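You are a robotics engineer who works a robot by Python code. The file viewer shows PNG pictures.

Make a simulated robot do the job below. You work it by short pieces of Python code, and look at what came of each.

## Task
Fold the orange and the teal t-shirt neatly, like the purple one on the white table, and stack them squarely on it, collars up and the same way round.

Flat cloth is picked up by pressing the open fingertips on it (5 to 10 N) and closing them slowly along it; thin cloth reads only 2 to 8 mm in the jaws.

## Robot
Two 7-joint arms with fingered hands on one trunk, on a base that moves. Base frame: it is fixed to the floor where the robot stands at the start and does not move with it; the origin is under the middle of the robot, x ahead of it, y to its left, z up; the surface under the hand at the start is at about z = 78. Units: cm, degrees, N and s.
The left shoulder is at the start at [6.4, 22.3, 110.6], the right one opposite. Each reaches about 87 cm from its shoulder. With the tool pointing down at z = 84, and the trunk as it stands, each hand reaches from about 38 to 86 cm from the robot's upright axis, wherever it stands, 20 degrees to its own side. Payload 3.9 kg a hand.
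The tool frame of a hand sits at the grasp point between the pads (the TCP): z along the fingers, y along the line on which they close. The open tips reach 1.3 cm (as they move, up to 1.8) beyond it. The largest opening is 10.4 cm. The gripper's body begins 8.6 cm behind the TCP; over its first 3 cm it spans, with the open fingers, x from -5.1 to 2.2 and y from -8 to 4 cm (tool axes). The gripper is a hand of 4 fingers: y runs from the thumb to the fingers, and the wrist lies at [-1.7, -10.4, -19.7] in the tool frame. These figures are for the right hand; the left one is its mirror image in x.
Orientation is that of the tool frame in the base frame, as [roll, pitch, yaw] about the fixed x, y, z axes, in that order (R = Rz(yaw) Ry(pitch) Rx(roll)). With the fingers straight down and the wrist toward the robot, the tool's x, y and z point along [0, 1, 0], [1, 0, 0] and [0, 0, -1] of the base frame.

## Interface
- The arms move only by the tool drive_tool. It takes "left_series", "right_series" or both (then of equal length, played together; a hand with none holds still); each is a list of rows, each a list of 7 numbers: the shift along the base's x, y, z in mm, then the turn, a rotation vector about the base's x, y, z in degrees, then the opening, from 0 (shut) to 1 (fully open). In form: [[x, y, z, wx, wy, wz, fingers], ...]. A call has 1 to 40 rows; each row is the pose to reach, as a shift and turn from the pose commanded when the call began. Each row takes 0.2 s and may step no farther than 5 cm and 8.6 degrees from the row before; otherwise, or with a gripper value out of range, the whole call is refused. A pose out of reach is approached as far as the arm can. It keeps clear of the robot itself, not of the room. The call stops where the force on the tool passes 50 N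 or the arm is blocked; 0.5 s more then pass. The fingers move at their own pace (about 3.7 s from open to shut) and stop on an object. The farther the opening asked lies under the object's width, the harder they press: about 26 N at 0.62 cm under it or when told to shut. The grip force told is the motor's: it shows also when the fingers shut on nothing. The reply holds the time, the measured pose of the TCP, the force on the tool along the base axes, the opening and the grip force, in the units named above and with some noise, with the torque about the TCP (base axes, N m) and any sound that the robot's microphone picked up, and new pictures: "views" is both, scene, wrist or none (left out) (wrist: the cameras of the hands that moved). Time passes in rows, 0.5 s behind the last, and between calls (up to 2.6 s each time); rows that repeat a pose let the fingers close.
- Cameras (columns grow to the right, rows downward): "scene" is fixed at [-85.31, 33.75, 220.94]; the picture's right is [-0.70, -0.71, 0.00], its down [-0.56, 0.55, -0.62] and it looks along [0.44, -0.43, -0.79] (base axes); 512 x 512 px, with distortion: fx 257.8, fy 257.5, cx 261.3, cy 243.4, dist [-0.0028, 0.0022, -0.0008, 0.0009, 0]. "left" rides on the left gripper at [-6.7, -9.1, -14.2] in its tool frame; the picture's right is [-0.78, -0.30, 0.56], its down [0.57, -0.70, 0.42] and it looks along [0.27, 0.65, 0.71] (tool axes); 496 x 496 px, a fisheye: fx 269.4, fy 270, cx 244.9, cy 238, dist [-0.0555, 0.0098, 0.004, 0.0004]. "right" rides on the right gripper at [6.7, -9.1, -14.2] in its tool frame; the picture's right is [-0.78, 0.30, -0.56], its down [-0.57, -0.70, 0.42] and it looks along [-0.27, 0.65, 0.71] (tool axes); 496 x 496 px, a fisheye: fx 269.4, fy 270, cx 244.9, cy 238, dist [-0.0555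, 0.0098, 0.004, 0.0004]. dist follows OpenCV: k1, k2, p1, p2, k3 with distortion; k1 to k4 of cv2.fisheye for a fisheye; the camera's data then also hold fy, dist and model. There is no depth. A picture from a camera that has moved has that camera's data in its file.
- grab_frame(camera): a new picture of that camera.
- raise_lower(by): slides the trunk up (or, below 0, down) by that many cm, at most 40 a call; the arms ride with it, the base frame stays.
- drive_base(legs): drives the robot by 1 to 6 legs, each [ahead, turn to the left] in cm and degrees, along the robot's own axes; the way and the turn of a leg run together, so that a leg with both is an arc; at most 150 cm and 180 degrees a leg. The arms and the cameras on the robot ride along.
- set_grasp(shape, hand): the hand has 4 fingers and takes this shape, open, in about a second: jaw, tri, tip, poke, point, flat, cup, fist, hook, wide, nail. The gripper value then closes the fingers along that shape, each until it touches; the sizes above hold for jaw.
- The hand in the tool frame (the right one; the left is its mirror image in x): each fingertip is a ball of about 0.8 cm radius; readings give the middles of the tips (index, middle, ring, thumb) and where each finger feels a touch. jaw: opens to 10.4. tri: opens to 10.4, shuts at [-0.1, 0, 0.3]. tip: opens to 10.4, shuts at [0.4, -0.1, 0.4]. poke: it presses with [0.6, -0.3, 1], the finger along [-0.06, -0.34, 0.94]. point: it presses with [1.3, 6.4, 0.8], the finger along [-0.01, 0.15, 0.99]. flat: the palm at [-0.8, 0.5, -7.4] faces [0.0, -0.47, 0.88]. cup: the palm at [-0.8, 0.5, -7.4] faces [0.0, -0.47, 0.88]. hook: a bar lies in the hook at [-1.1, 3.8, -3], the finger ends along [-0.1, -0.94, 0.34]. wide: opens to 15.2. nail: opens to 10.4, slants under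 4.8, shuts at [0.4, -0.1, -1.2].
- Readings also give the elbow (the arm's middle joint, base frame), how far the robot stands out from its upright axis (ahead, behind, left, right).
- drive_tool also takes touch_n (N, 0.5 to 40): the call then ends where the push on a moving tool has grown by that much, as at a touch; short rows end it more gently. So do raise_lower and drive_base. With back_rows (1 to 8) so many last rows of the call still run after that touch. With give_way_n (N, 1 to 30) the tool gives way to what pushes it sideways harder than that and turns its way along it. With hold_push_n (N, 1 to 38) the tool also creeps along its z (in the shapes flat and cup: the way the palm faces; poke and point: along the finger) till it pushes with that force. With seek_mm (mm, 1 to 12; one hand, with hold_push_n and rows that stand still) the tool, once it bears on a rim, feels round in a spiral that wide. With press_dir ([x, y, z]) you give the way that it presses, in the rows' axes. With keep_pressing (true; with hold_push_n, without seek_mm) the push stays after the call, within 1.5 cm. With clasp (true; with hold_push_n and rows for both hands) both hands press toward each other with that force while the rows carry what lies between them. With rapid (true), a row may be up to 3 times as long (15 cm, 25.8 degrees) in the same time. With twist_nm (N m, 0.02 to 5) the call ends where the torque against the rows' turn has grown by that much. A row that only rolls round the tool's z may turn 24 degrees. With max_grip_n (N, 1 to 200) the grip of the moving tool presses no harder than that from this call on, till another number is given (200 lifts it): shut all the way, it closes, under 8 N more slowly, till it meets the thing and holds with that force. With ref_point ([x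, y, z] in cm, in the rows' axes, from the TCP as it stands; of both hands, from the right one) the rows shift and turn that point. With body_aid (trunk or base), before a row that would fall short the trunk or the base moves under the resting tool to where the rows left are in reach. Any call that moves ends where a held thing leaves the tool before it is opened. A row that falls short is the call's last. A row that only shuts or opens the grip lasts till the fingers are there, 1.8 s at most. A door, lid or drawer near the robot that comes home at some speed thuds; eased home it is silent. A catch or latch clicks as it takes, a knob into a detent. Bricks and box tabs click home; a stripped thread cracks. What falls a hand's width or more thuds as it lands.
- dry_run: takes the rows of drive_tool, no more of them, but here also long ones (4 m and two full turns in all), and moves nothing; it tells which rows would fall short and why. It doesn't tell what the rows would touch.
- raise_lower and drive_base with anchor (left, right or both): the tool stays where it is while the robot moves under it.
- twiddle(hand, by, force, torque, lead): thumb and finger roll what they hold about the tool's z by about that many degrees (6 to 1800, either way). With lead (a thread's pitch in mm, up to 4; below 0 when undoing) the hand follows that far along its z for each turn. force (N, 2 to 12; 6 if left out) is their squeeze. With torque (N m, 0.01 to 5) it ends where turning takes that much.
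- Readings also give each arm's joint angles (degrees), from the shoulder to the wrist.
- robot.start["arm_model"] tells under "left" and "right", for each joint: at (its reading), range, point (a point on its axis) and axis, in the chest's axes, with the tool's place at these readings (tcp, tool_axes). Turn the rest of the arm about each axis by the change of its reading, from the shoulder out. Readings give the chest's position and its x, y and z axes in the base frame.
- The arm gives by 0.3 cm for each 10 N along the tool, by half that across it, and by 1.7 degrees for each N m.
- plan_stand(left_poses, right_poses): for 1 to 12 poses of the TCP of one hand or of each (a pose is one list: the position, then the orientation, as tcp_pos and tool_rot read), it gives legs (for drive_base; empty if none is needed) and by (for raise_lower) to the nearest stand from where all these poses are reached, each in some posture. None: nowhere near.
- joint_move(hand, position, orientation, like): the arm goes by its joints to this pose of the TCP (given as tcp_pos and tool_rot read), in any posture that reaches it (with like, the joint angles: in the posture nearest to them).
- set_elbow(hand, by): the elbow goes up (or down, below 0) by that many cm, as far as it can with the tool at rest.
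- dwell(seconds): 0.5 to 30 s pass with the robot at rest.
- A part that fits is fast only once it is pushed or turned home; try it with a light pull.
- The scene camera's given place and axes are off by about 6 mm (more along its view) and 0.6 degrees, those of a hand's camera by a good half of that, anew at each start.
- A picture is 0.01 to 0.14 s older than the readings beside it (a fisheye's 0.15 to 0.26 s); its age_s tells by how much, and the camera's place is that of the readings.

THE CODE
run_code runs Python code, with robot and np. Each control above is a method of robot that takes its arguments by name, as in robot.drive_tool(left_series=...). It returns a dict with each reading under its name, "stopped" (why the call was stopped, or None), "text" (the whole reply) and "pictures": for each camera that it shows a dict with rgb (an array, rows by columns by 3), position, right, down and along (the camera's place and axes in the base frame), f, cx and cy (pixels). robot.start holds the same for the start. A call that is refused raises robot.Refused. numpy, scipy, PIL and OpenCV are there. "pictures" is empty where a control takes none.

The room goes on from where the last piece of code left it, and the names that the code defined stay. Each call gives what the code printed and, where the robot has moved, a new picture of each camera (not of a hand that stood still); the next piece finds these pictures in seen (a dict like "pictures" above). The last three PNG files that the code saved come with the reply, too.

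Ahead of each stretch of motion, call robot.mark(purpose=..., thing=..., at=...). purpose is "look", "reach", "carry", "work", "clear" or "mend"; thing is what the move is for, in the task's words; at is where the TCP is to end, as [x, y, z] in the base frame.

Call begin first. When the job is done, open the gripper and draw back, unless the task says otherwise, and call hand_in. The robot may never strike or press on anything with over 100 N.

Request:
begin()

```text
The code runs in /workdir/runs/start0.
t: 0.0
left_tcp_pos: [34.29, 48.68, 99.82]
left_tool_rot: [179.6, -0.1, 90.1]
left_force: [0.0, 0.0, 0.0]
left_moment: [0.0, 0.0, 0.0]
left_gripper_width: 10.38
left_finger_force: 0.0
left_shape: jaw
left_fingertips: [[-1.17, 5.92, 0.34], [1.09, 5.99, 0.43], [3.54, 5.97, -0.03], [-0.06, -6.05, 0.13]]
left_joint angles: [-17.7, 46.9, 56.6, 137.4, 73.4, -102.9, 6.1]
left_elbow: [0.71, 44.9, 93.3]
right_tcp_pos: [56.25, 4.58, 106.67]
right_tool_rot: [179.8, 0.3, 89.9]
right_force: [0.0, 0.0, 0.0]
right_moment: [0.0, 0.0, 0.0]
right_gripper_width: 10.38
right_finger_force: 0.0
right_shape: jaw
right_fingertips: [[1.23, 5.97, 0.28], [-1.13, 5.97, 0.28], [-3.54, 5.92, 0.04], [0.06, -6.01, 0.13]]
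right_joint angles: [98.4, 42.0, -63.6, 87.8, -110.1, 89.5, -114.8]
right_elbow: [35.9, -29.31, 120.71]
trunk travel left (down, up): [-55.8, 38.2]
robot x, y, heading: [0.08, 0.07, 0.0]
stands out: [64.0, 24.0, 54.0, 36.0]
chest position: [0.02, 0.01, 110.5]
chest axes: [[1.0, 0.0, -0.0001], [0.0, 1.0, -0.0002], [0.0001, 0.0002, 1.0]]
at 0 s; pictures: scene, right, left
```

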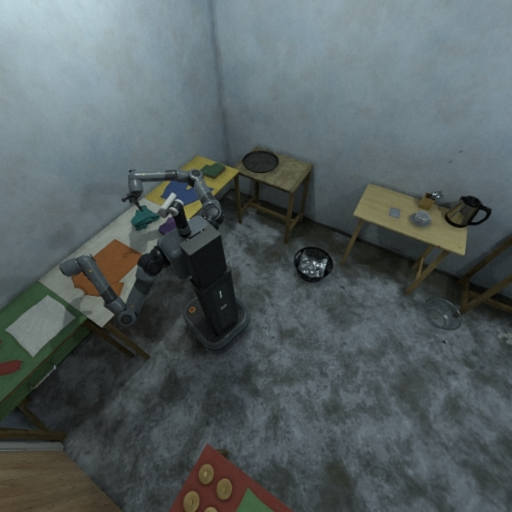

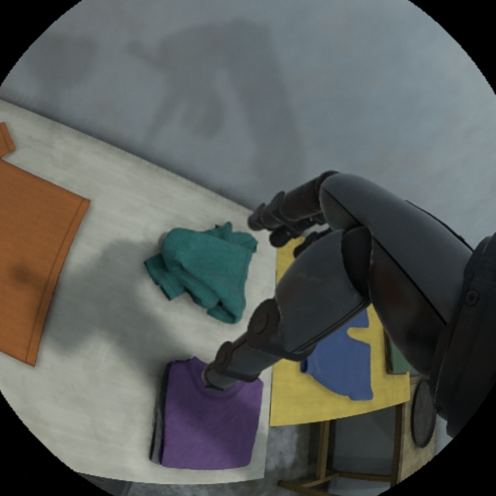

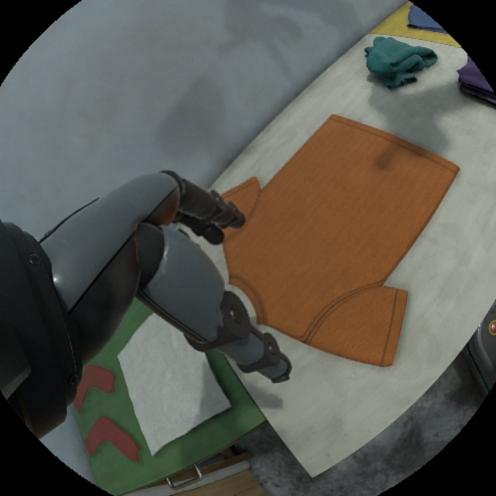

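```python
import numpy as np, cv2, json
from PIL import Image, ImageDraw
S=robot.start
print(S.keys())
for k,v in S['pictures'].items():
    print(k,{a:(b if a!='rgb' else b.shape) for a,b in v.items()})
print(S['arm_model'])
for k,v in S['pictures'].items():
    Image.fromarray(v['rgb']).resize((1024,1024),Image.LANCZOS).save(f'{k}0.png')
```

```text
dict_keys(['stopped', 'text', 't', 'left_tcp_pos', 'left_tool_rot', 'left_force', 'left_moment', 'left_gripper_width', 'left_finger_force', 'left_shape', 'left_fingertips', 'left_joint angles', 'left_elbow', 'right_tcp_pos', 'right_tool_rot', 'right_force', 'right_moment', 'right_gripper_width', 'right_finger_force', 'right_shape', 'right_fingertips', 'right_joint angles', 'right_elbow', 'trunk travel left (down, up)', 'robot x, y, heading', 'stands out', 'chest position', 'chest axes', 'pictures', 'arm_model'])
scene {'position': array([-85.31,  33.75, 220.94]), 'right': array([-0.7005, -0.7136,  0.    ]), 'down': array([-0.5617,  0.5514, -0.6168]), 'along': array([ 0.4402, -0.4321, -0.7871]), 'f': 257.8, 'cx': 261.3, 'cy': 243.4, 'fy': 257.5, 'dist': array([-0.0028,  0.0022, -0.0008,  0.0009,  0.    ]), 'model': 'radial', 'age_s': 0.03, 'rgb': (512, 512, 3)}
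right {'position': array([ 47.17,  11.37, 120.82]), 'right': array([ 0.293 , -0.7729,  0.5629]), 'down': array([-0.7019, -0.5736, -0.4223]), 'along': array([ 0.6492, -0.2714, -0.7106]), 'f': 269.4, 'cx': 244.9, 'cy': 238.0, 'fy': 270.0, 'dist': array([-0.0555,  0.0098,  0.004 ,  0.0004]), 'model': 'fisheye', 'age_s': 0.176, 'rgb': (496, 496, 3)}
left {'position': array([ 25.09,  41.92, 113.92]), 'right': array([-0.2911, -0.7759, -0.5597]), 'down': array([-0.7   ,  0.5715, -0.4282]), 'along': array([ 0.6521,  0.2671, -0.7095]), 'f': 269.4, 'cx': 244.9, 'cy': 238.0, 'fy': 270.0, 'dist': array([-0.0555,  0.0098,  0.004 ,  0.0004]), 'model': 'fisheye', 'age_s': 0.174, 'rgb': (496, 496, 3)}
{'left': {'at': [-17.69, 46.88, 56.64, 137.38, 73.35, -102.94, 6.14], 'range': [[-66.0, 170.0], [-23.0, 147.0], [-147.0, 147.0], [2.0, 144.0], [-164.0, 164.0], [-115.0, 115.0], [-172.0, 172.0]], 'point': [[6.98, 15.34, 0.01], [6.36, 22.26, 0.1], [4.07, 28.49, -5.48], [0.67, 44.89, -17.24], [8.47, 46.57, -9.23], [23.67, 50.27, 8.94], [27.02, 50.28, 4.57]], 'axis': [[0.0, -0.9553, -0.2957], [0.9528, 0.0898, -0.2901], [0.2638, -0.7179, 0.6442], [0.7131, -0.3046, -0.6315], [-0.634, 0.1045, -0.7663], [-0.0825, -0.9943, -0.0673], [-0.6075, -0.0033, 0.7943]], 'slides': [False, False, False, False, False, False, False], 'tcp': [34.26, 48.66, -10.64], 'tool_axes': [[-0.0025, 1.0, 0.0023], [1.0, 0.0025, 0.0071], [0.0071, 0.0023, -1.0]]}, 'right': {'at': [98.45, 42.03, -63.61, 87.82, -110.13, 89.54, -114.78], 'range': [[-66.0, 170.0], [-23.0, 147.0], [-147.0, 147.0], [2.0, 144.0], [-164.0, 164.0], [-115.0, 115.0], [-172.0, 172.0]], 'point': [[6.98, -15.37, 0.01], [9.02, -21.63, 2.26], [16.8, -24.77, 4.44], [35.89, -29.35, 10.22], [42.24, -20.62, 13.59], [45.69, 3.01, 15.81], [49.02, 2.98, 11.43]], 'axis':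 [[0.0, -0.9554, 0.2954], [0.147, -0.2922, -0.945], [0.8976, -0.362, 0.2516], [-0.3164, -0.1317, 0.9394], [0.3409, 0.9084, 0.2422], [-0.7223, 0.4179, -0.551], [0.6044, -0.0056, -0.7966]], 'slides': [False, False, False, False, False, False, False], 'tcp': [56.21, 4.56, -3.82], 'tool_axes': [[0.0024, 1.0, -0.0053], [1.0, -0.0024, 0.0033], [0.0033, -0.0053, -1.0]]}}
at 0 s; pictures: scene0.png, right0.png, left0.png
```

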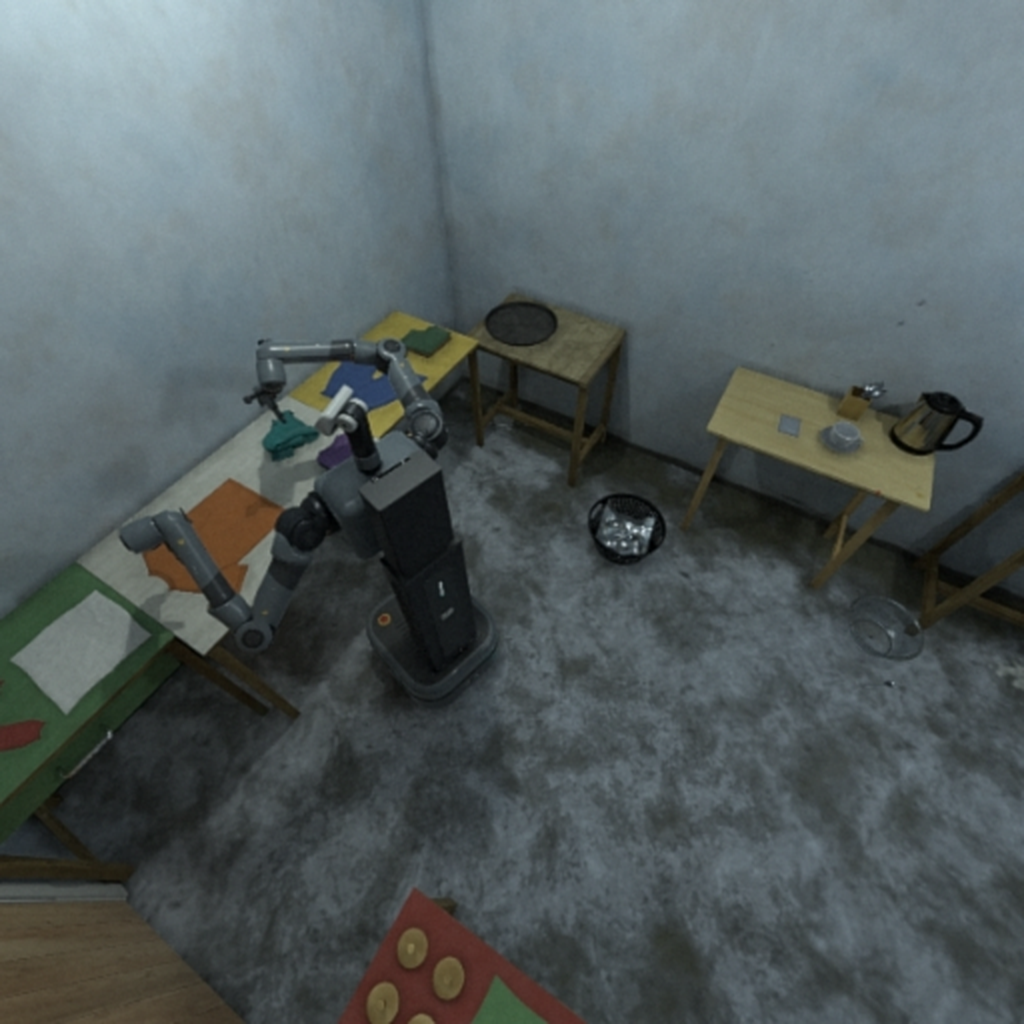

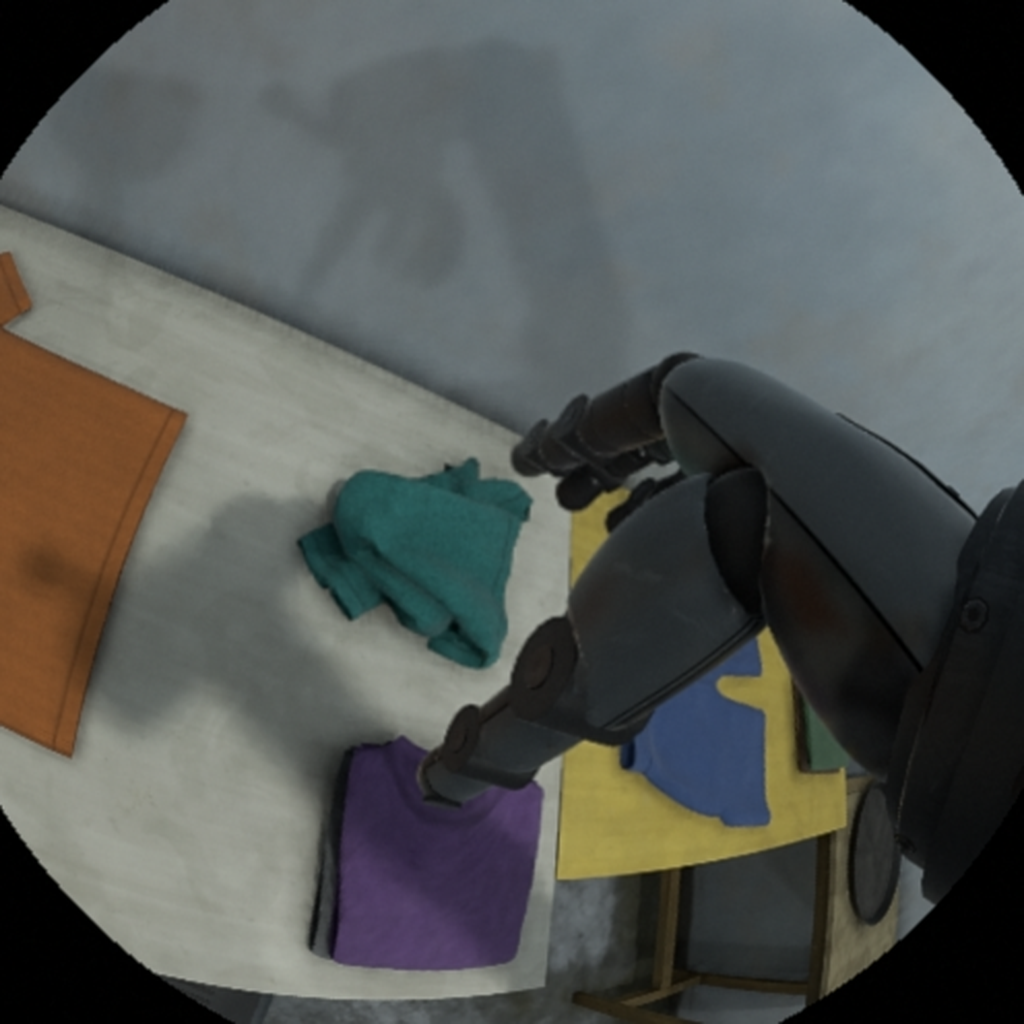

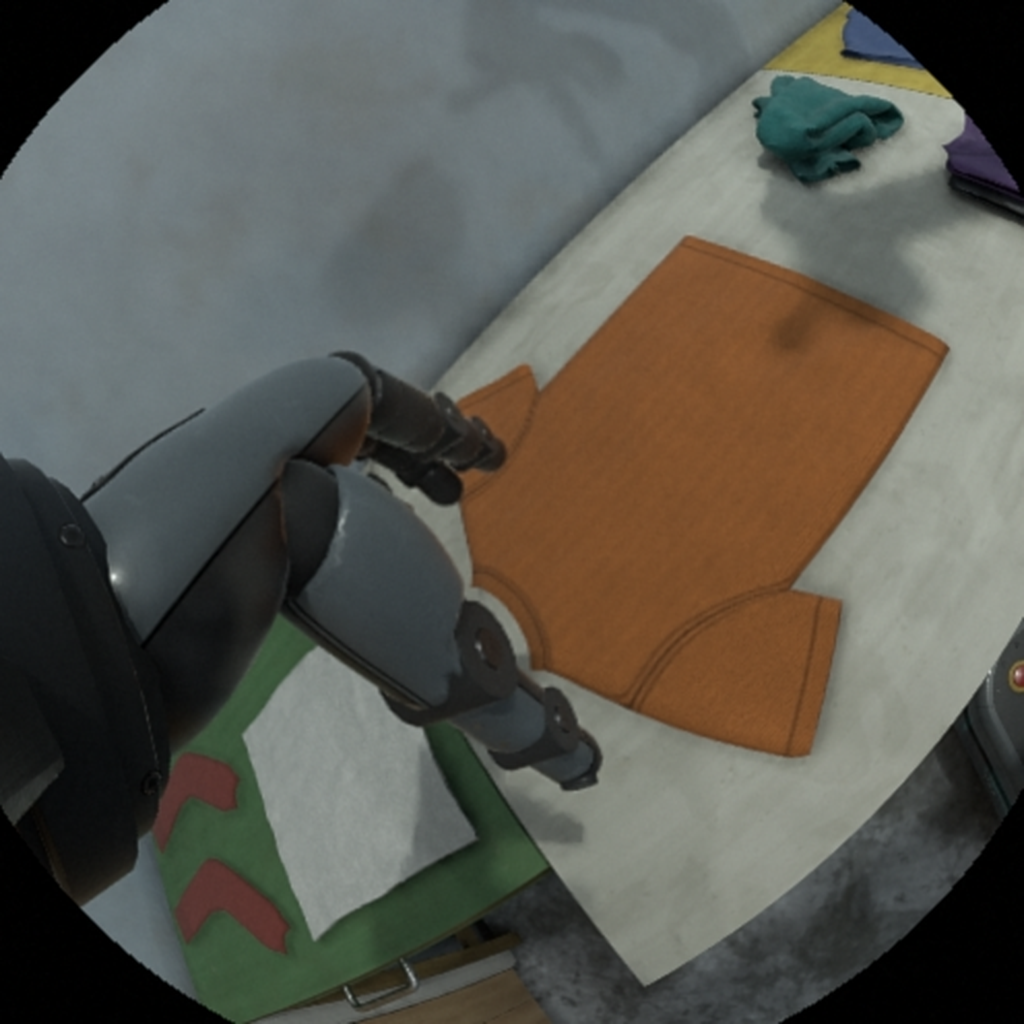

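```python
def proj(c,P):
    P=np.asarray(P,float); d=P-np.asarray(c['position'])
    x=d@np.asarray(c['right']); y=d@np.asarray(c['down']); z=d@np.asarray(c['along'])
    k=c['dist']
    if c['model']=='fisheye':
        r=np.hypot(x,y); th=np.arctan2(r,z)
        td=th*(1+k[0]*th**2+k[1]*th**4+k[2]*th**6+k[3]*th**8)
        s=td/np.maximum(r,1e-9)
        u=c['f']*x*s+c['cx']; v=c['fy']*y*s+c['cy']
        u=np.where(th>1.4,-1000,u)
    else:
        a=x/z;b=y/z;r2=a*a+b*b
        rad=1+k[0]*r2+k[1]*r2**2+k[4]*r2**3
        u=c['f']*(a*rad+2*k[2]*a*b+k[3]*(r2+2*a*a))+c['cx']
        v=c['fy']*(b*rad+k[2]*(r2+2*b*b)+2*k[3]*a*b)+c['cy']
    return np.stack([u,v],-1)
def ray(c,u,v):
    K=np.array([[c['f'],0,c['cx']],[0,c['fy'],c['cy']],[0,0,1]],float)
    if c['model']=='fisheye':
        a=(u-c['cx'])/c['f']; b=(v-c['cy'])/c['fy']; td=np.hypot(a,b); th=td;k=c['dist']
        for i in range(30):
            th=td/(1+k[0]*th**2+k[1]*th**4+k[2]*th**6+k[3]*th**8)
        d=np.array([a/td*np.sin(th),b/td*np.sin(th),np.cos(th)])
    else:
        p=cv2.undistortPoints(np.array([[[u,v]]],float),K,np.array(c['dist']))[0,0]
        d=np.array([p[0],p[1],1]);d/=np.linalg.norm(d)
    return d[0]*np.asarray(c['right'])+d[1]*np.asarray(c['down'])+d[2]*np.asarray(c['along'])
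def onz(c,u,v,z):
    d=ray(c,u,v);p=np.asarray(c['position']);return p+d*(z-p[2])/d[2]
def tri(obs):
    A=np.zeros((3,3));b=np.zeros(3)
    for c,u,v in obs:
        d=ray(c,u,v);M=np.eye(3)-np.outer(d,d);A+=M;b+=M@np.asarray(c['position'])
    P=np.linalg.solve(A,b)
    return P,[np.round(proj(c,P)-[u,v],1) for c,u,v in obs]
def top(c,name=None,z=78,xr=(15,100),yr=(-45,85),s=9,grid=10,pts=None,gain=1.0):
    xs=xr[1]-(np.arange(int((xr[1]-xr[0])*s)))/s
    ys=yr[1]-(np.arange(int((yr[1]-yr[0])*s)))/s
    Y,X=np.meshgrid(ys,xs)
    uv=proj(c,np.stack([X,Y,np.full_like(X,z)],-1)).astype(np.float32)
    im=cv2.remap(c['rgb'],uv[...,0],uv[...,1],cv2.INTER_CUBIC)
    im=np.clip(im.astype(float)*gain,0,255).astype(np.uint8)
    if name is None: return im
    I=Image.fromarray(im);D=ImageDraw.Draw(I,'RGBA')
    for x in range(int(np.ceil(xr[0]/grid)*grid),int(xr[1])+1,grid):
        r=(xr[1]-x)*s;D.line([(0,r),(I.width,r)],fill=(255,255,0,70));D.text((2,r-11),f'x{x}',fill=(255,255,0,255))
    for y in range(int(np.ceil(yr[0]/grid)*grid),int(yr[1])+1,grid):
        q=(yr[1]-y)*s;D.line([(q,0),(q,I.height)],fill=(255,255,0,70));D.text((q+2,2),f'y{y}',fill=(255,255,0,255))
    if pts is not None:
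        for p in pts:
            q=(yr[1]-p[1])*s;r=(xr[1]-p[0])*s;D.ellipse([q-3,r-3,q+3,r+3],outline=(255,0,0,255))
    I.save(name);return im
P0=S['pictures']
for k in P0: top(P0[k],f't_{k}.png',gain=1.3)
k=496/1024
def px(u,v): return (u+.5)*k-.5,(v+.5)*k-.5
print(tri([(P0['left'],*px(687,236)),(P0['right'],*px(188,414))]))
print(tri([(P0['left'],*px(949,348)),(P0['right'],*px(72,757))]))
print(tri([(P0['left'],*px(527,364)),(P0['right'],*px(31,309))]))
```

```text
(array([70.97389743, 25.47058602, 78.75298617]), [array([1.3, 0.4]), array([ 0. , -1.6])])
(array([42.14927999, 17.46497   , 78.57286586]), [array([2. , 0.4]), array([-0.3, -2.5])])
(array([68.74410786, 47.1652596 , 78.92583699]), [array([3.4, 1.2]), array([ 0.1, -3.7])])
at 0 s; pictures: t_scene.png, t_right.png, t_left.png
```

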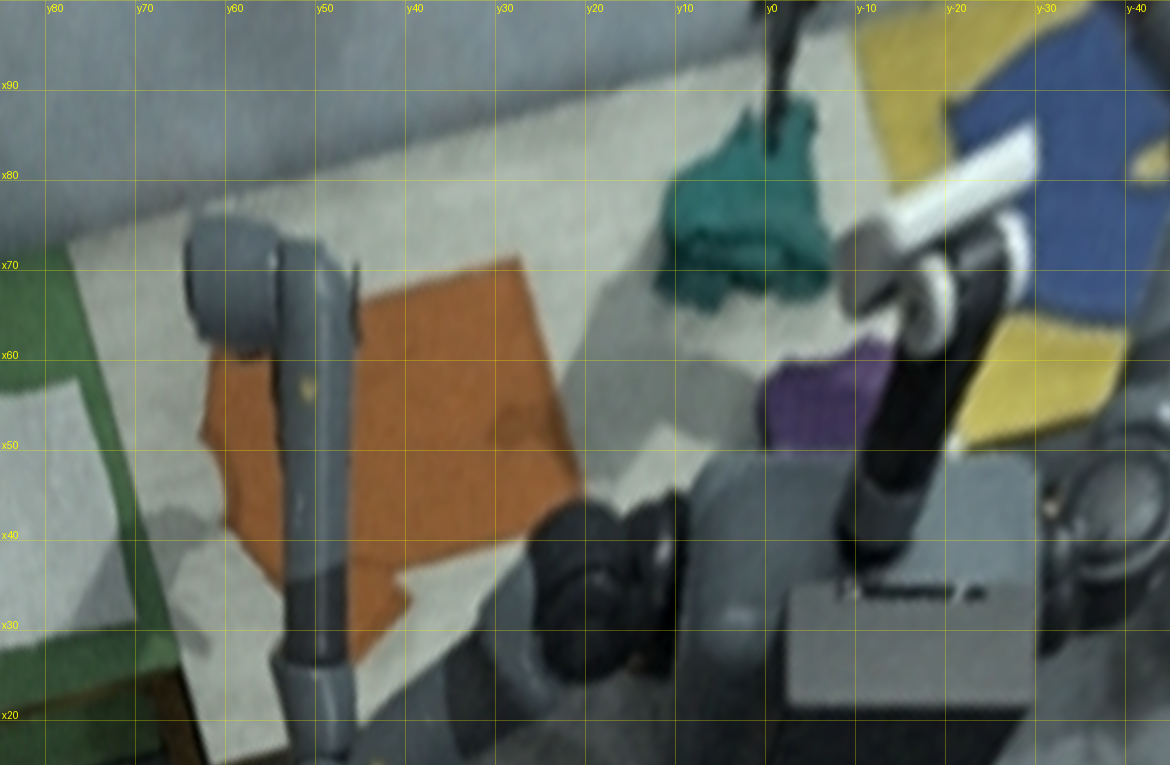

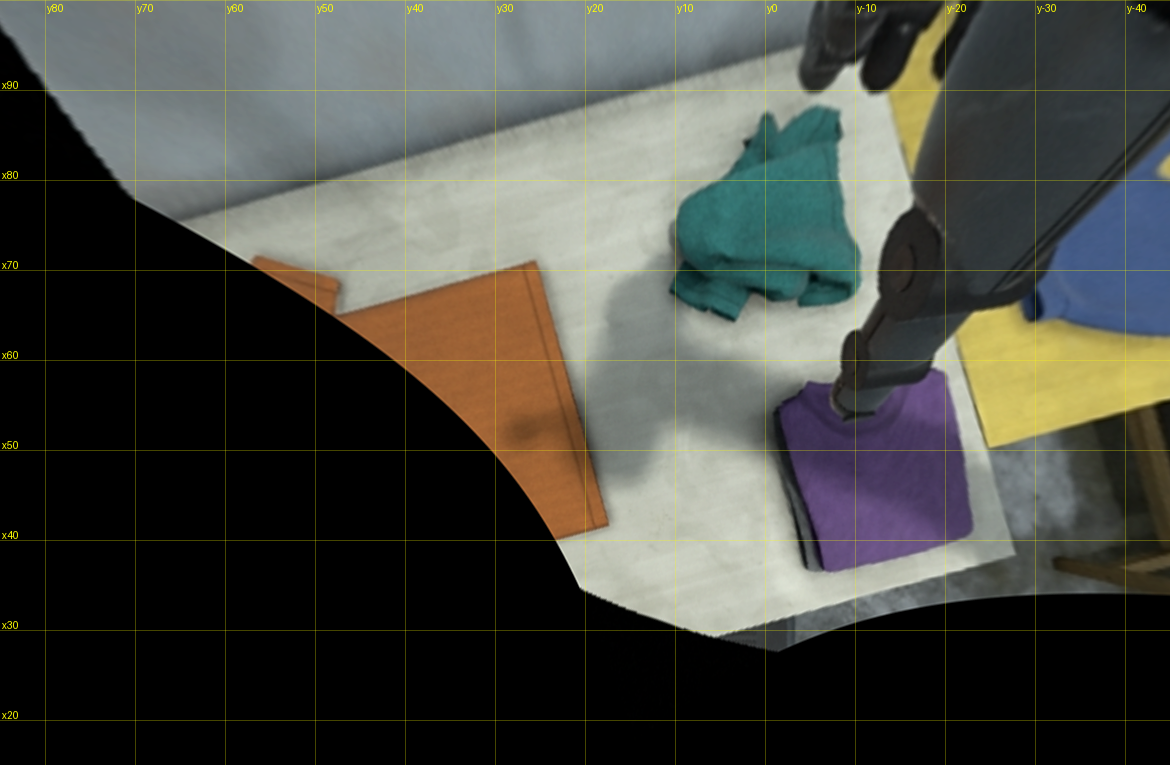

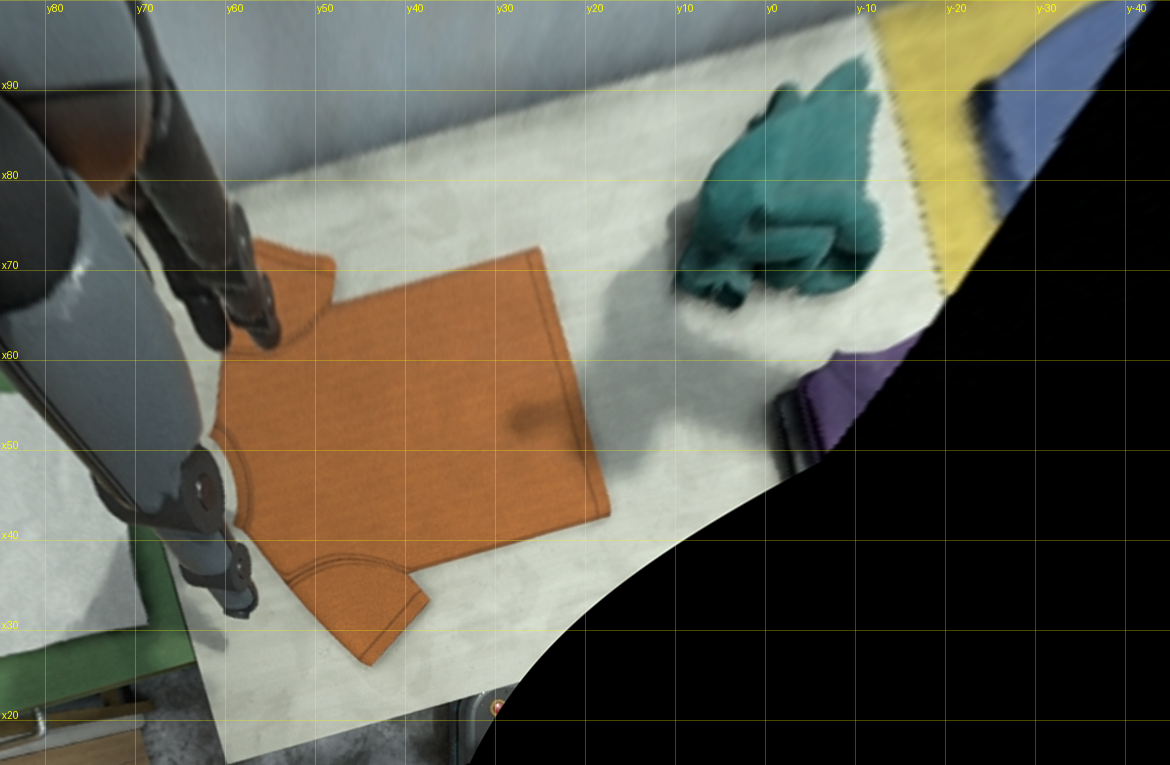

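```python
import datetime
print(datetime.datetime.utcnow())
def crop(c,box,name,sc=5,gain=1.4):
    im=np.clip(c['rgb'].astype(float)*gain,0,255).astype(np.uint8)
    I=Image.fromarray(im).crop(box);I=I.resize((int(I.width*sc),int(I.height*sc)),Image.BICUBIC)
    D=ImageDraw.Draw(I,'RGBA')
    for x in range((box[0]//20+1)*20,box[2],20):
        q=(x-box[0]+.5)*sc;D.line([(q,0),(q,6)],fill=(255,255,0,255));D.text((q+2,4),str(x),fill=(255,255,0,255))
    for y in range((box[1]//20+1)*20,box[3],20):
        q=(y-box[1]+.5)*sc;D.line([(0,q),(6,q)],fill=(255,255,0,255));D.text((8,q-4),str(y),fill=(255,255,0,255))
    I.save(name)
def avg(cam,n=6):
    fr=[robot.grab_frame(camera=cam) for i in range(n)]
    fr=[f['pictures'][cam] if 'pictures' in f else f for f in fr]
    c=dict(fr[-1]);c['rgb']=np.mean([f['rgb'].astype(float) for f in fr],0).round().astype(np.uint8);return c
R0=avg('right');L0=avg('left')
crop(R0,(130,335,290,485),'a.png',6,1.7)
crop(R0,(130,205,280,335),'b.png',7,1.7)
crop(L0,(350,20,496,120),'c.png',7,1.7)
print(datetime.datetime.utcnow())
```

```text
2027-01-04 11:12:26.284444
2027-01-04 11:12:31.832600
at 0 s; pictures: a.png, b.png, c.png
```

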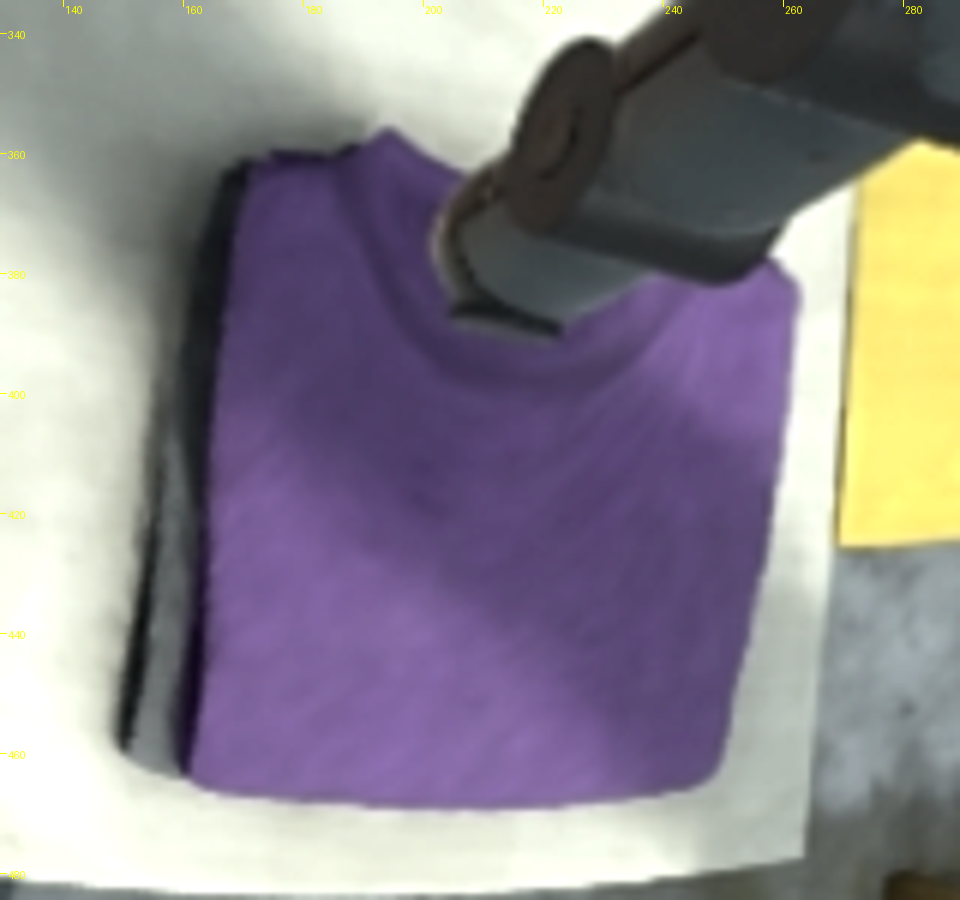

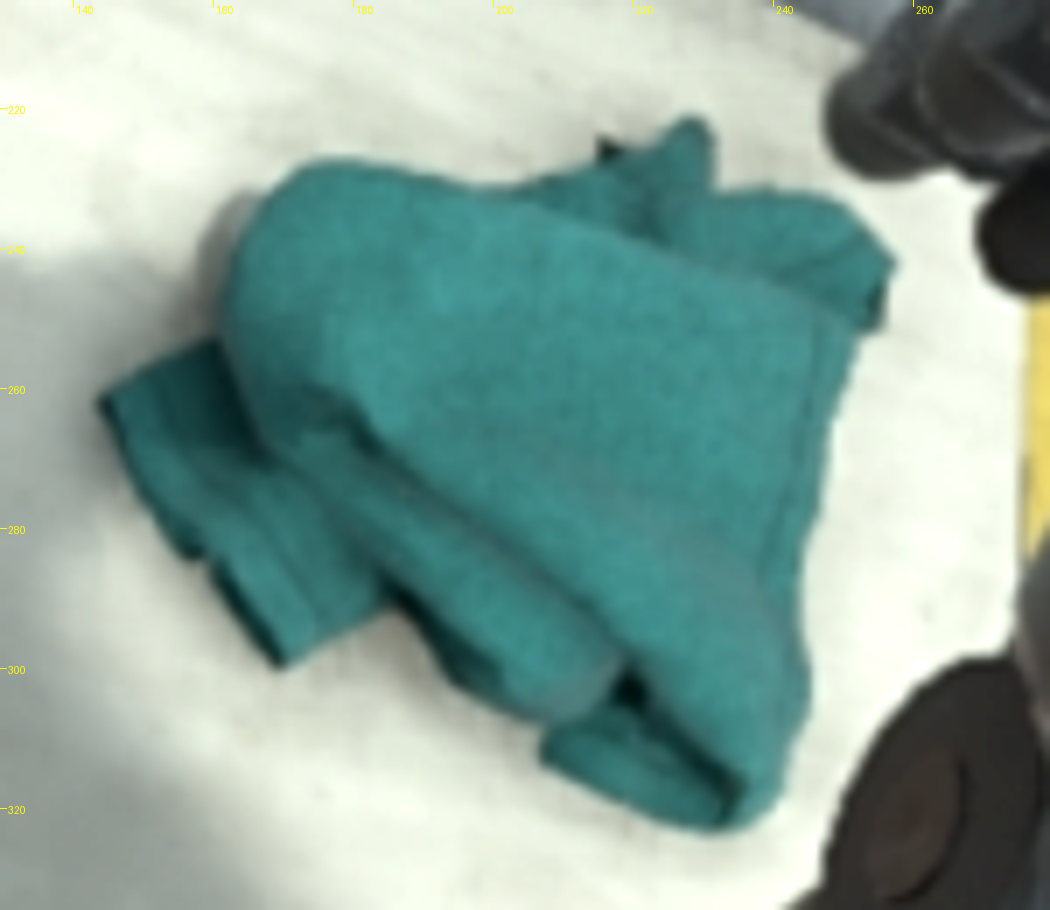

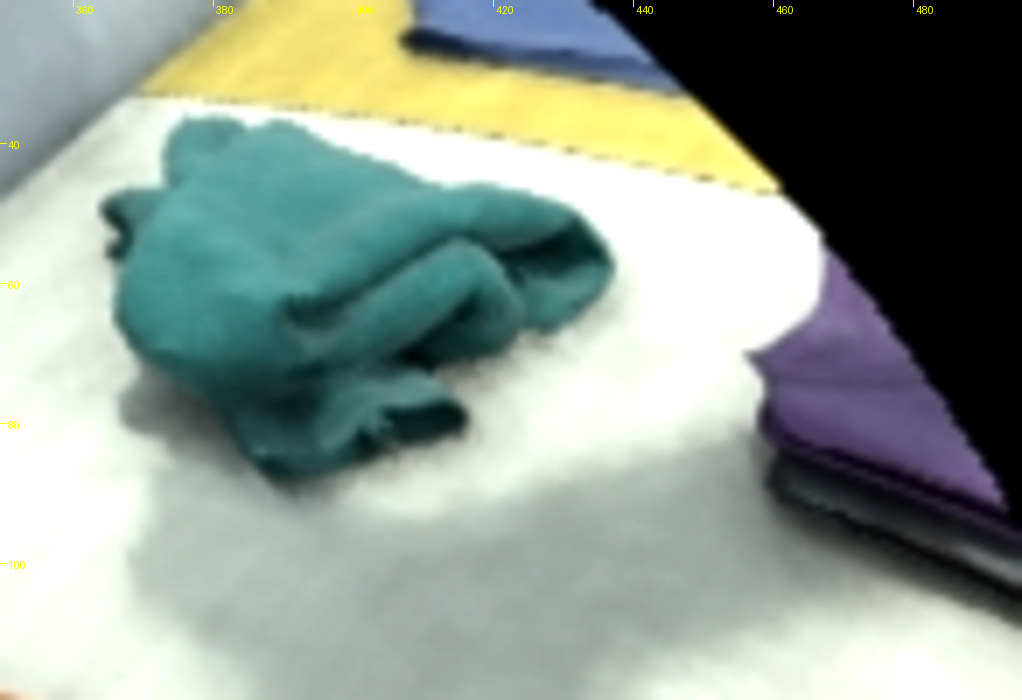

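```python
from scipy.spatial.transform import Rotation as Rot
print('collar tip',tri([(R0,194.5,355.5),(L0,456.5,70)]))
ZT=78.3
a=onz(R0,263.5,477,ZT);b=onz(L0,*px(646,986),ZT);print(a,b,np.degrees(np.arctan2(a[0]-b[0],b[1]-a[1])))
TH=np.radians(14.9);cU=np.array([np.cos(TH),np.sin(TH),0]);cV=np.array([-np.sin(TH),np.cos(TH),0]);cZ=np.array([0,0,1.])
def W(u,v=None,z=None):
    if v is None: u,v,z=u
    return u*cU+v*cV+z*cZ
def T(p): p=np.asarray(p,float);return np.stack([p@cU,p@cV,p[...,2]],-1)
def ttop(c,name=None,z=78.4,ur=(25,95),vr=(-42,58),s=11,grid=5,pts=None,gain=1.3,lines=None):
    us=ur[1]-(np.arange(int((ur[1]-ur[0])*s)))/s
    vs=vr[1]-(np.arange(int((vr[1]-vr[0])*s)))/s
    V,U=np.meshgrid(vs,us)
    P=U[...,None]*cU+V[...,None]*cV+z*cZ
    uv=proj(c,P).astype(np.float32)
    im=cv2.remap(c['rgb'],uv[...,0],uv[...,1],cv2.INTER_CUBIC)
    im=np.clip(im.astype(float)*gain,0,255).astype(np.uint8)
    if name is None: return im
    I=Image.fromarray(im);D=ImageDraw.Draw(I,'RGBA')
    for x in range(int(np.ceil(ur[0]/grid)*grid),int(ur[1])+1,grid):
        r=(ur[1]-x)*s;D.line([(0,r),(I.width,r)],fill=(0,0,255,50 if x%10==0 else 25));D.text((2,r-11),f'u{x}',fill=(255,0,0,255))
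    for y in range(int(np.ceil(vr[0]/grid)*grid),int(vr[1])+1,grid):
        q=(vr[1]-y)*s;D.line([(q,0),(q,I.height)],fill=(0,0,255,50 if y%10==0 else 25));D.text((q+2,2),f'v{y}',fill=(255,0,0,255))
    if pts is not None:
        for p in pts:
            q=(vr[1]-p[1])*s;r=(ur[1]-p[0])*s;D.ellipse([q-3,r-3,q+3,r+3],outline=(255,0,0,255))
    if lines is not None:
        for L in lines:
            D.line([((vr[1]-p[1])*s,(ur[1]-p[0])*s) for p in L],fill=(255,255,0,200))
    I.save(name);return im
ttop(L0,'a.png',z=78.6,ur=(25,95),vr=(-10,60),s=14)
ttop(R0,'b.png',z=81.5,ur=(25,60),vr=(-40,-5),s=26)
ttop(R0,'c.png',z=78.4,ur=(25,95),vr=(-42,35),s=13)
AM=S['arm_model']
def fk(side,q,full=False):
    m=AM[side];R=np.eye(3);t=np.zeros(3);pts=[]
    for i in range(7):
        ax=np.array(m['axis'][i]);ax=ax/np.linalg.norm(ax);p=np.array(m['point'][i])
        pts.append(R@p+t)
        Ri=Rot.from_rotvec(ax*np.radians(q[i]-m['at'][i])).as_matrix()
        t=R@(p-Ri@p)+t;R=R@Ri
    pos=R@np.array(m['tcp'])+t;Rt=R@np.array(m['tool_axes']).T
    return (pos,Rt,np.array(pts)) if full else (pos,Rt)
for s_ in('left','right'):
    p,R,pts=fk(s_,AM[s_]['at'],True);print(np.linalg.norm(np.diff(pts,axis=0),axis=1),(pts[-2:]-p)@R)
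```

```text
collar tip (array([57.14006049, -3.17272056, 81.60654817]), [array([-0.5, -2.2]), array([1.5, 0.2])])
[ 38.57295583 -27.52594742  78.3       ] [15.18075757 59.5360043  78.3       ] 15.039301403155054
[ 6.94830195  8.6714128  20.46503359 11.30586131 23.97663237  5.50631456] [[  1.681509 -10.446957 -19.651486]
 [  1.673083  -7.127959 -15.257678]]
[ 6.95785168  8.66835625 20.46491876 11.30894778 23.98349015  5.50219956] [[ -1.679287 -10.451501 -19.656501]
 [ -1.678081  -7.135883 -15.265353]]
at 0 s; pictures: a.png, b.png, c.png
```

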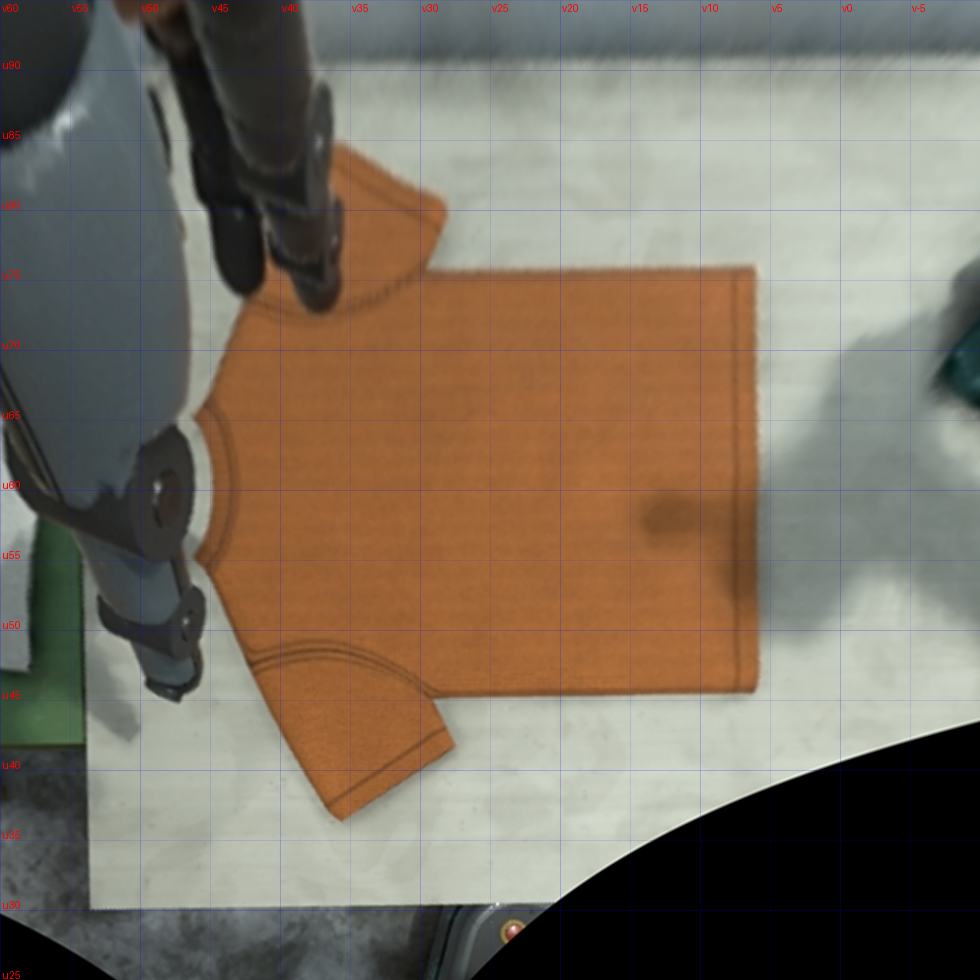

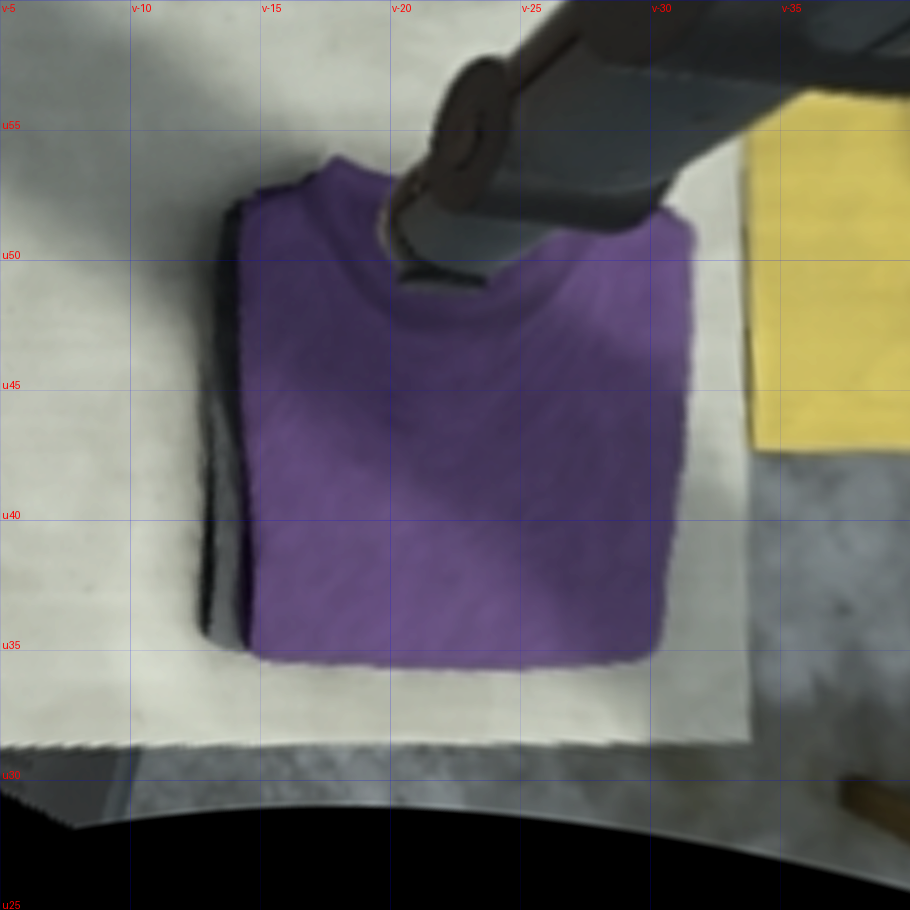

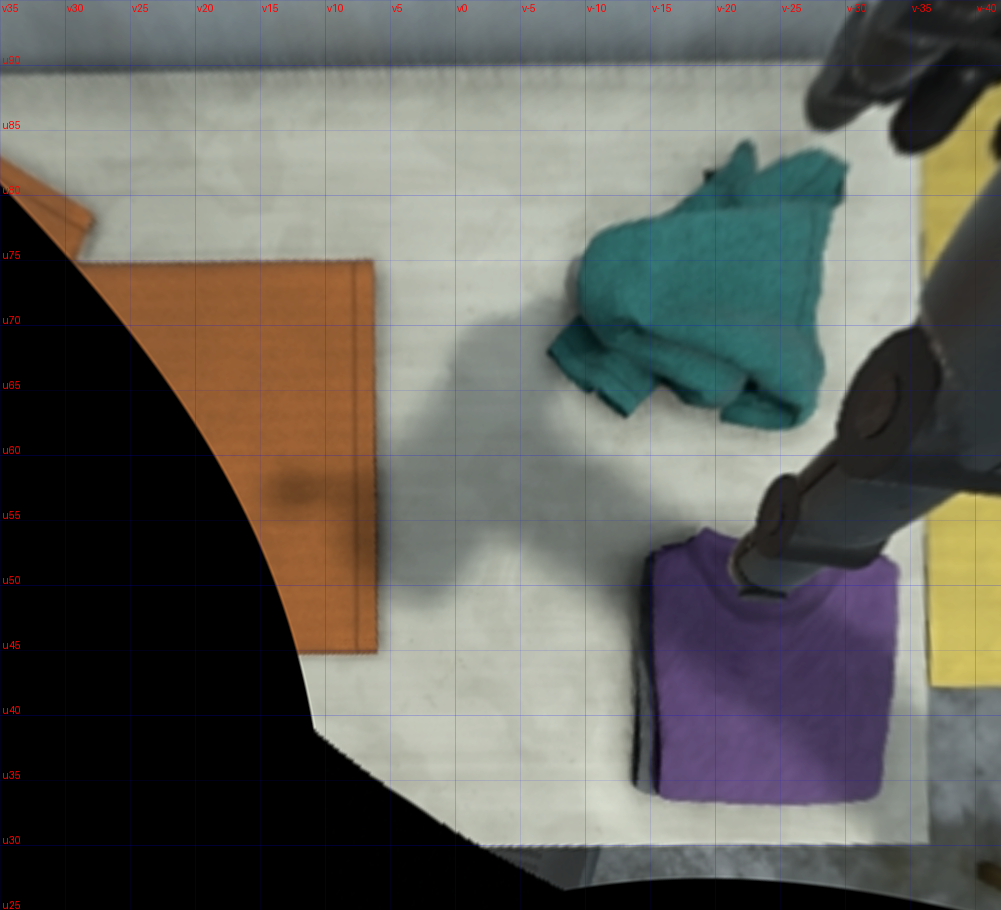

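```python
SC0=avg('scene',8)
crop(SC0,(0,140,300,400),'a.png',4,1.6)
# wall corner
for uv in [(213,10),(219,80),(226,145)]:
    d=ray(SC0,*uv);print(np.degrees(np.arctan2(d[1],d[0])))
for uv in [(305,220),(345,235),(490,292)]:
    print(T(onz(SC0,*uv,0)))
from scipy.optimize import least_squares
def RT(yaw=0,tilt=0,side=0):
    # tool down, y along +u turned by yaw; tilt>0: fingers point toward tool +y (away); side: about tool y
    R0_=np.array([[0,1,0],[1,0,0],[0,0,-1.]]).T
    return Rot.from_euler('z',np.degrees(TH)+yaw,degrees=True).as_matrix()@R0_@Rot.from_euler('x',-tilt,degrees=True).as_matrix()@Rot.from_euler('y',side,degrees=True).as_matrix()
print(RT(0,20))
def ik(side,p,R,chest,head,q0):
    Rc=Rot.from_euler('z',head,degrees=True).as_matrix()
    pl=Rc.T@(p-chest);Rl=Rc.T@R
    rg=np.array(AM[side]['range']);q0=np.clip(q0,rg[:,0]+3.1,rg[:,1]-3.1)
    def f(q):
        a,B=fk(side,q);return np.r_[a-pl,20*Rot.from_matrix(B@Rl.T).as_rotvec(),0.002*(q-q0)]
    r=least_squares(f,q0,bounds=(rg[:,0]+3,rg[:,1]-3))
    pts=fk(side,r.x,True)[2]@Rc.T+chest
    return r.x,np.linalg.norm(r.fun[:6]),pts
for d,hz in [(0,110.5),(6,110.5),(10,110.5),(10,118)]:
    ch=W(d,0,hz);print('stand',d,hz)
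    for side,ps in (('left',[(38.5,34,0),(65,34,-20),(82,34,0),(55,34,30)]),('right',[(47.5,8.5,0),(56,8.5,-20),(73,8.5,0),(64,8.5,30)])):
        q=np.array(AM[side]['at'])
        for u,v,t in ps:
            q,e,pts=ik(side,W(u,v,80),RT(0,t),ch,15,q);print(side,(u,v,t),np.round(q),round(e,2),np.round(T(pts[3])))
```

```text
-36.41804611496207
-36.08561353985639
-35.971617553001195
[ -11.83004166 -150.52193742    0.        ]
[ -59.8910045 -152.2909225    0.       ]
[-2.01834758e+02 -1.54183308e+02  2.84217094e-14]
[[-0.25713279  0.90809647  0.33052009]
 [ 0.96637608  0.24162579  0.08794459]
 [ 0.          0.34202014 -0.93969262]]
stand 0 110.5
left (38.5, 34, 0) [ -4. -20.  21. 141.   0. -97. -30.] 0.37 [ 8. 13. 83.]
left (65, 34, -20) [ 44.   9.  20.  68.  -0. -95.  -9.] 0.0 [30. 24. 92.]
left (82, 34, 0) [ 73.  31. -73.  21.  86. -40.   5.] 0.72 [ 37.  28. 106.]
left (55, 34, 30) [  94.   92. -129.  125.  161.   43.  -52.] 0.01 [ 19.  48. 120.]
right (47.5, 8.5, 0) [  80.   30.  -81.  101. -135.   82.  -87.] 0.0 [ 38. -26. 109.]
right (56, 8.5, -20) [  76.   23.  -70.   67. -116.   78. -120.] 0.0 [ 37. -24. 106.]
right (73, 8.5, 0) [  82.    6.  -70.   26. -124.   54. -135.] 0.0 [ 37. -15. 107.]
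right (64, 8.5, 30) [  87.   21.  -96.   83. -161.   71.  -72.] 0.0 [ 38. -21. 110.]
stand 6 110.5
left (38.5, 34, 0) [  -1.  -20.   30.  141.    3. -107.  -35.] 4.1 [15. 14. 83.]
left (65, 34, -20) [  36.    1.   23.   86.   -6. -102.  -14.] 0.0 [33. 22. 89.]
left (82, 34, 0) [ 52.  10.  22.  52.   1. -66. -10.] 0.0 [39. 24. 96.]
left (55, 34, 30) [-16. -12.  14. 134.  21. -55. -28.] 0.0 [ 8. 17. 82.]
right (47.5, 8.5, 0) [  80.   28.  -82.  110. -136.   88.  -79.] 0.0 [ 44. -26. 108.]
right (56, 8.5, -20) [  75.   27.  -72.   82. -117.   81. -110.] 0.0 [ 43. -26. 106.]
right (73, 8.5, 0) [  80.   18.  -74.   55. -129.   62. -118.] 0.0 [ 44. -21. 107.]
right (64, 8.5, 30) [  88.   23.  -97.   95. -161.   80.  -67.] 0.0 [ 44. -22. 111.]
stand 10 110.5
left (38.5, 34, 0) [   0.  -20.   38.  141.    7. -112.  -39.] 6.29 [19. 14. 83.]
left (65, 34, -20) [  31.   -3.   25.   95.   -9. -106.  -17.] 0.0 [35. 20. 87.]
left (82, 34, 0) [ 45.   4.  26.  67.  -2. -73. -13.] 0.0 [40. 23. 92.]
left (55, 34, 30) [-20. -20.  17. 140.  26. -58. -37.] 0.0 [11. 13. 84.]
right (47.5, 8.5, 0) [  80.   26.  -83.  115. -137.   93.  -74.] 0.0 [ 48. -25. 108.]
right (56, 8.5, -20) [  75.   29.  -73.   90. -118.   83. -103.] 0.0 [ 47. -27. 106.]
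right (73, 8.5, 0) [  79.   23.  -75.   68. -131.   67. -111.] 0.0 [ 48. -23. 107.]
right (64, 8.5, 30) [  89.   22.  -98.  101. -161.   87.  -65.] 0.0 [ 48. -22. 111.]
stand 10 118
left (38.5, 34, 0) [-63.  65.  -1. 141.  -0. -33.  57.] 0.86 [ -1.  46. 114.]
left (65, 34, -20) [-63. 144.  23. 110.  70. -15.  71.] 5.72 [ 33.  42. 131.]
left (82, 34, 0) [-63. 144.  23.  99.  22.  -9. 116.] 15.17 [ 33.  42. 131.]
left (55, 34, 30) [-63. 142.  -2. 121. -44. -53. 169.] 4.54 [ 31.  43. 131.]
right (47.5, 8.5, 0) [  73.   23.  -89.  110. -146.   89.  -72.] 0.0 [ 47. -24. 111.]
right (56, 8.5, -20) [  69.   25.  -77.   85. -124.   76. -103.] 0.0 [ 46. -26. 110.]
right (73, 8.5, 0) [  73.   18.  -78.   61. -137.   60. -109.] 0.0 [ 47. -22. 111.]
right (64, 8.5, 30) [  89.   12. -109.   91. -161.   82.  -54.] 0.0 [ 48. -17. 117.]
at 0 s; pictures: a.png
```

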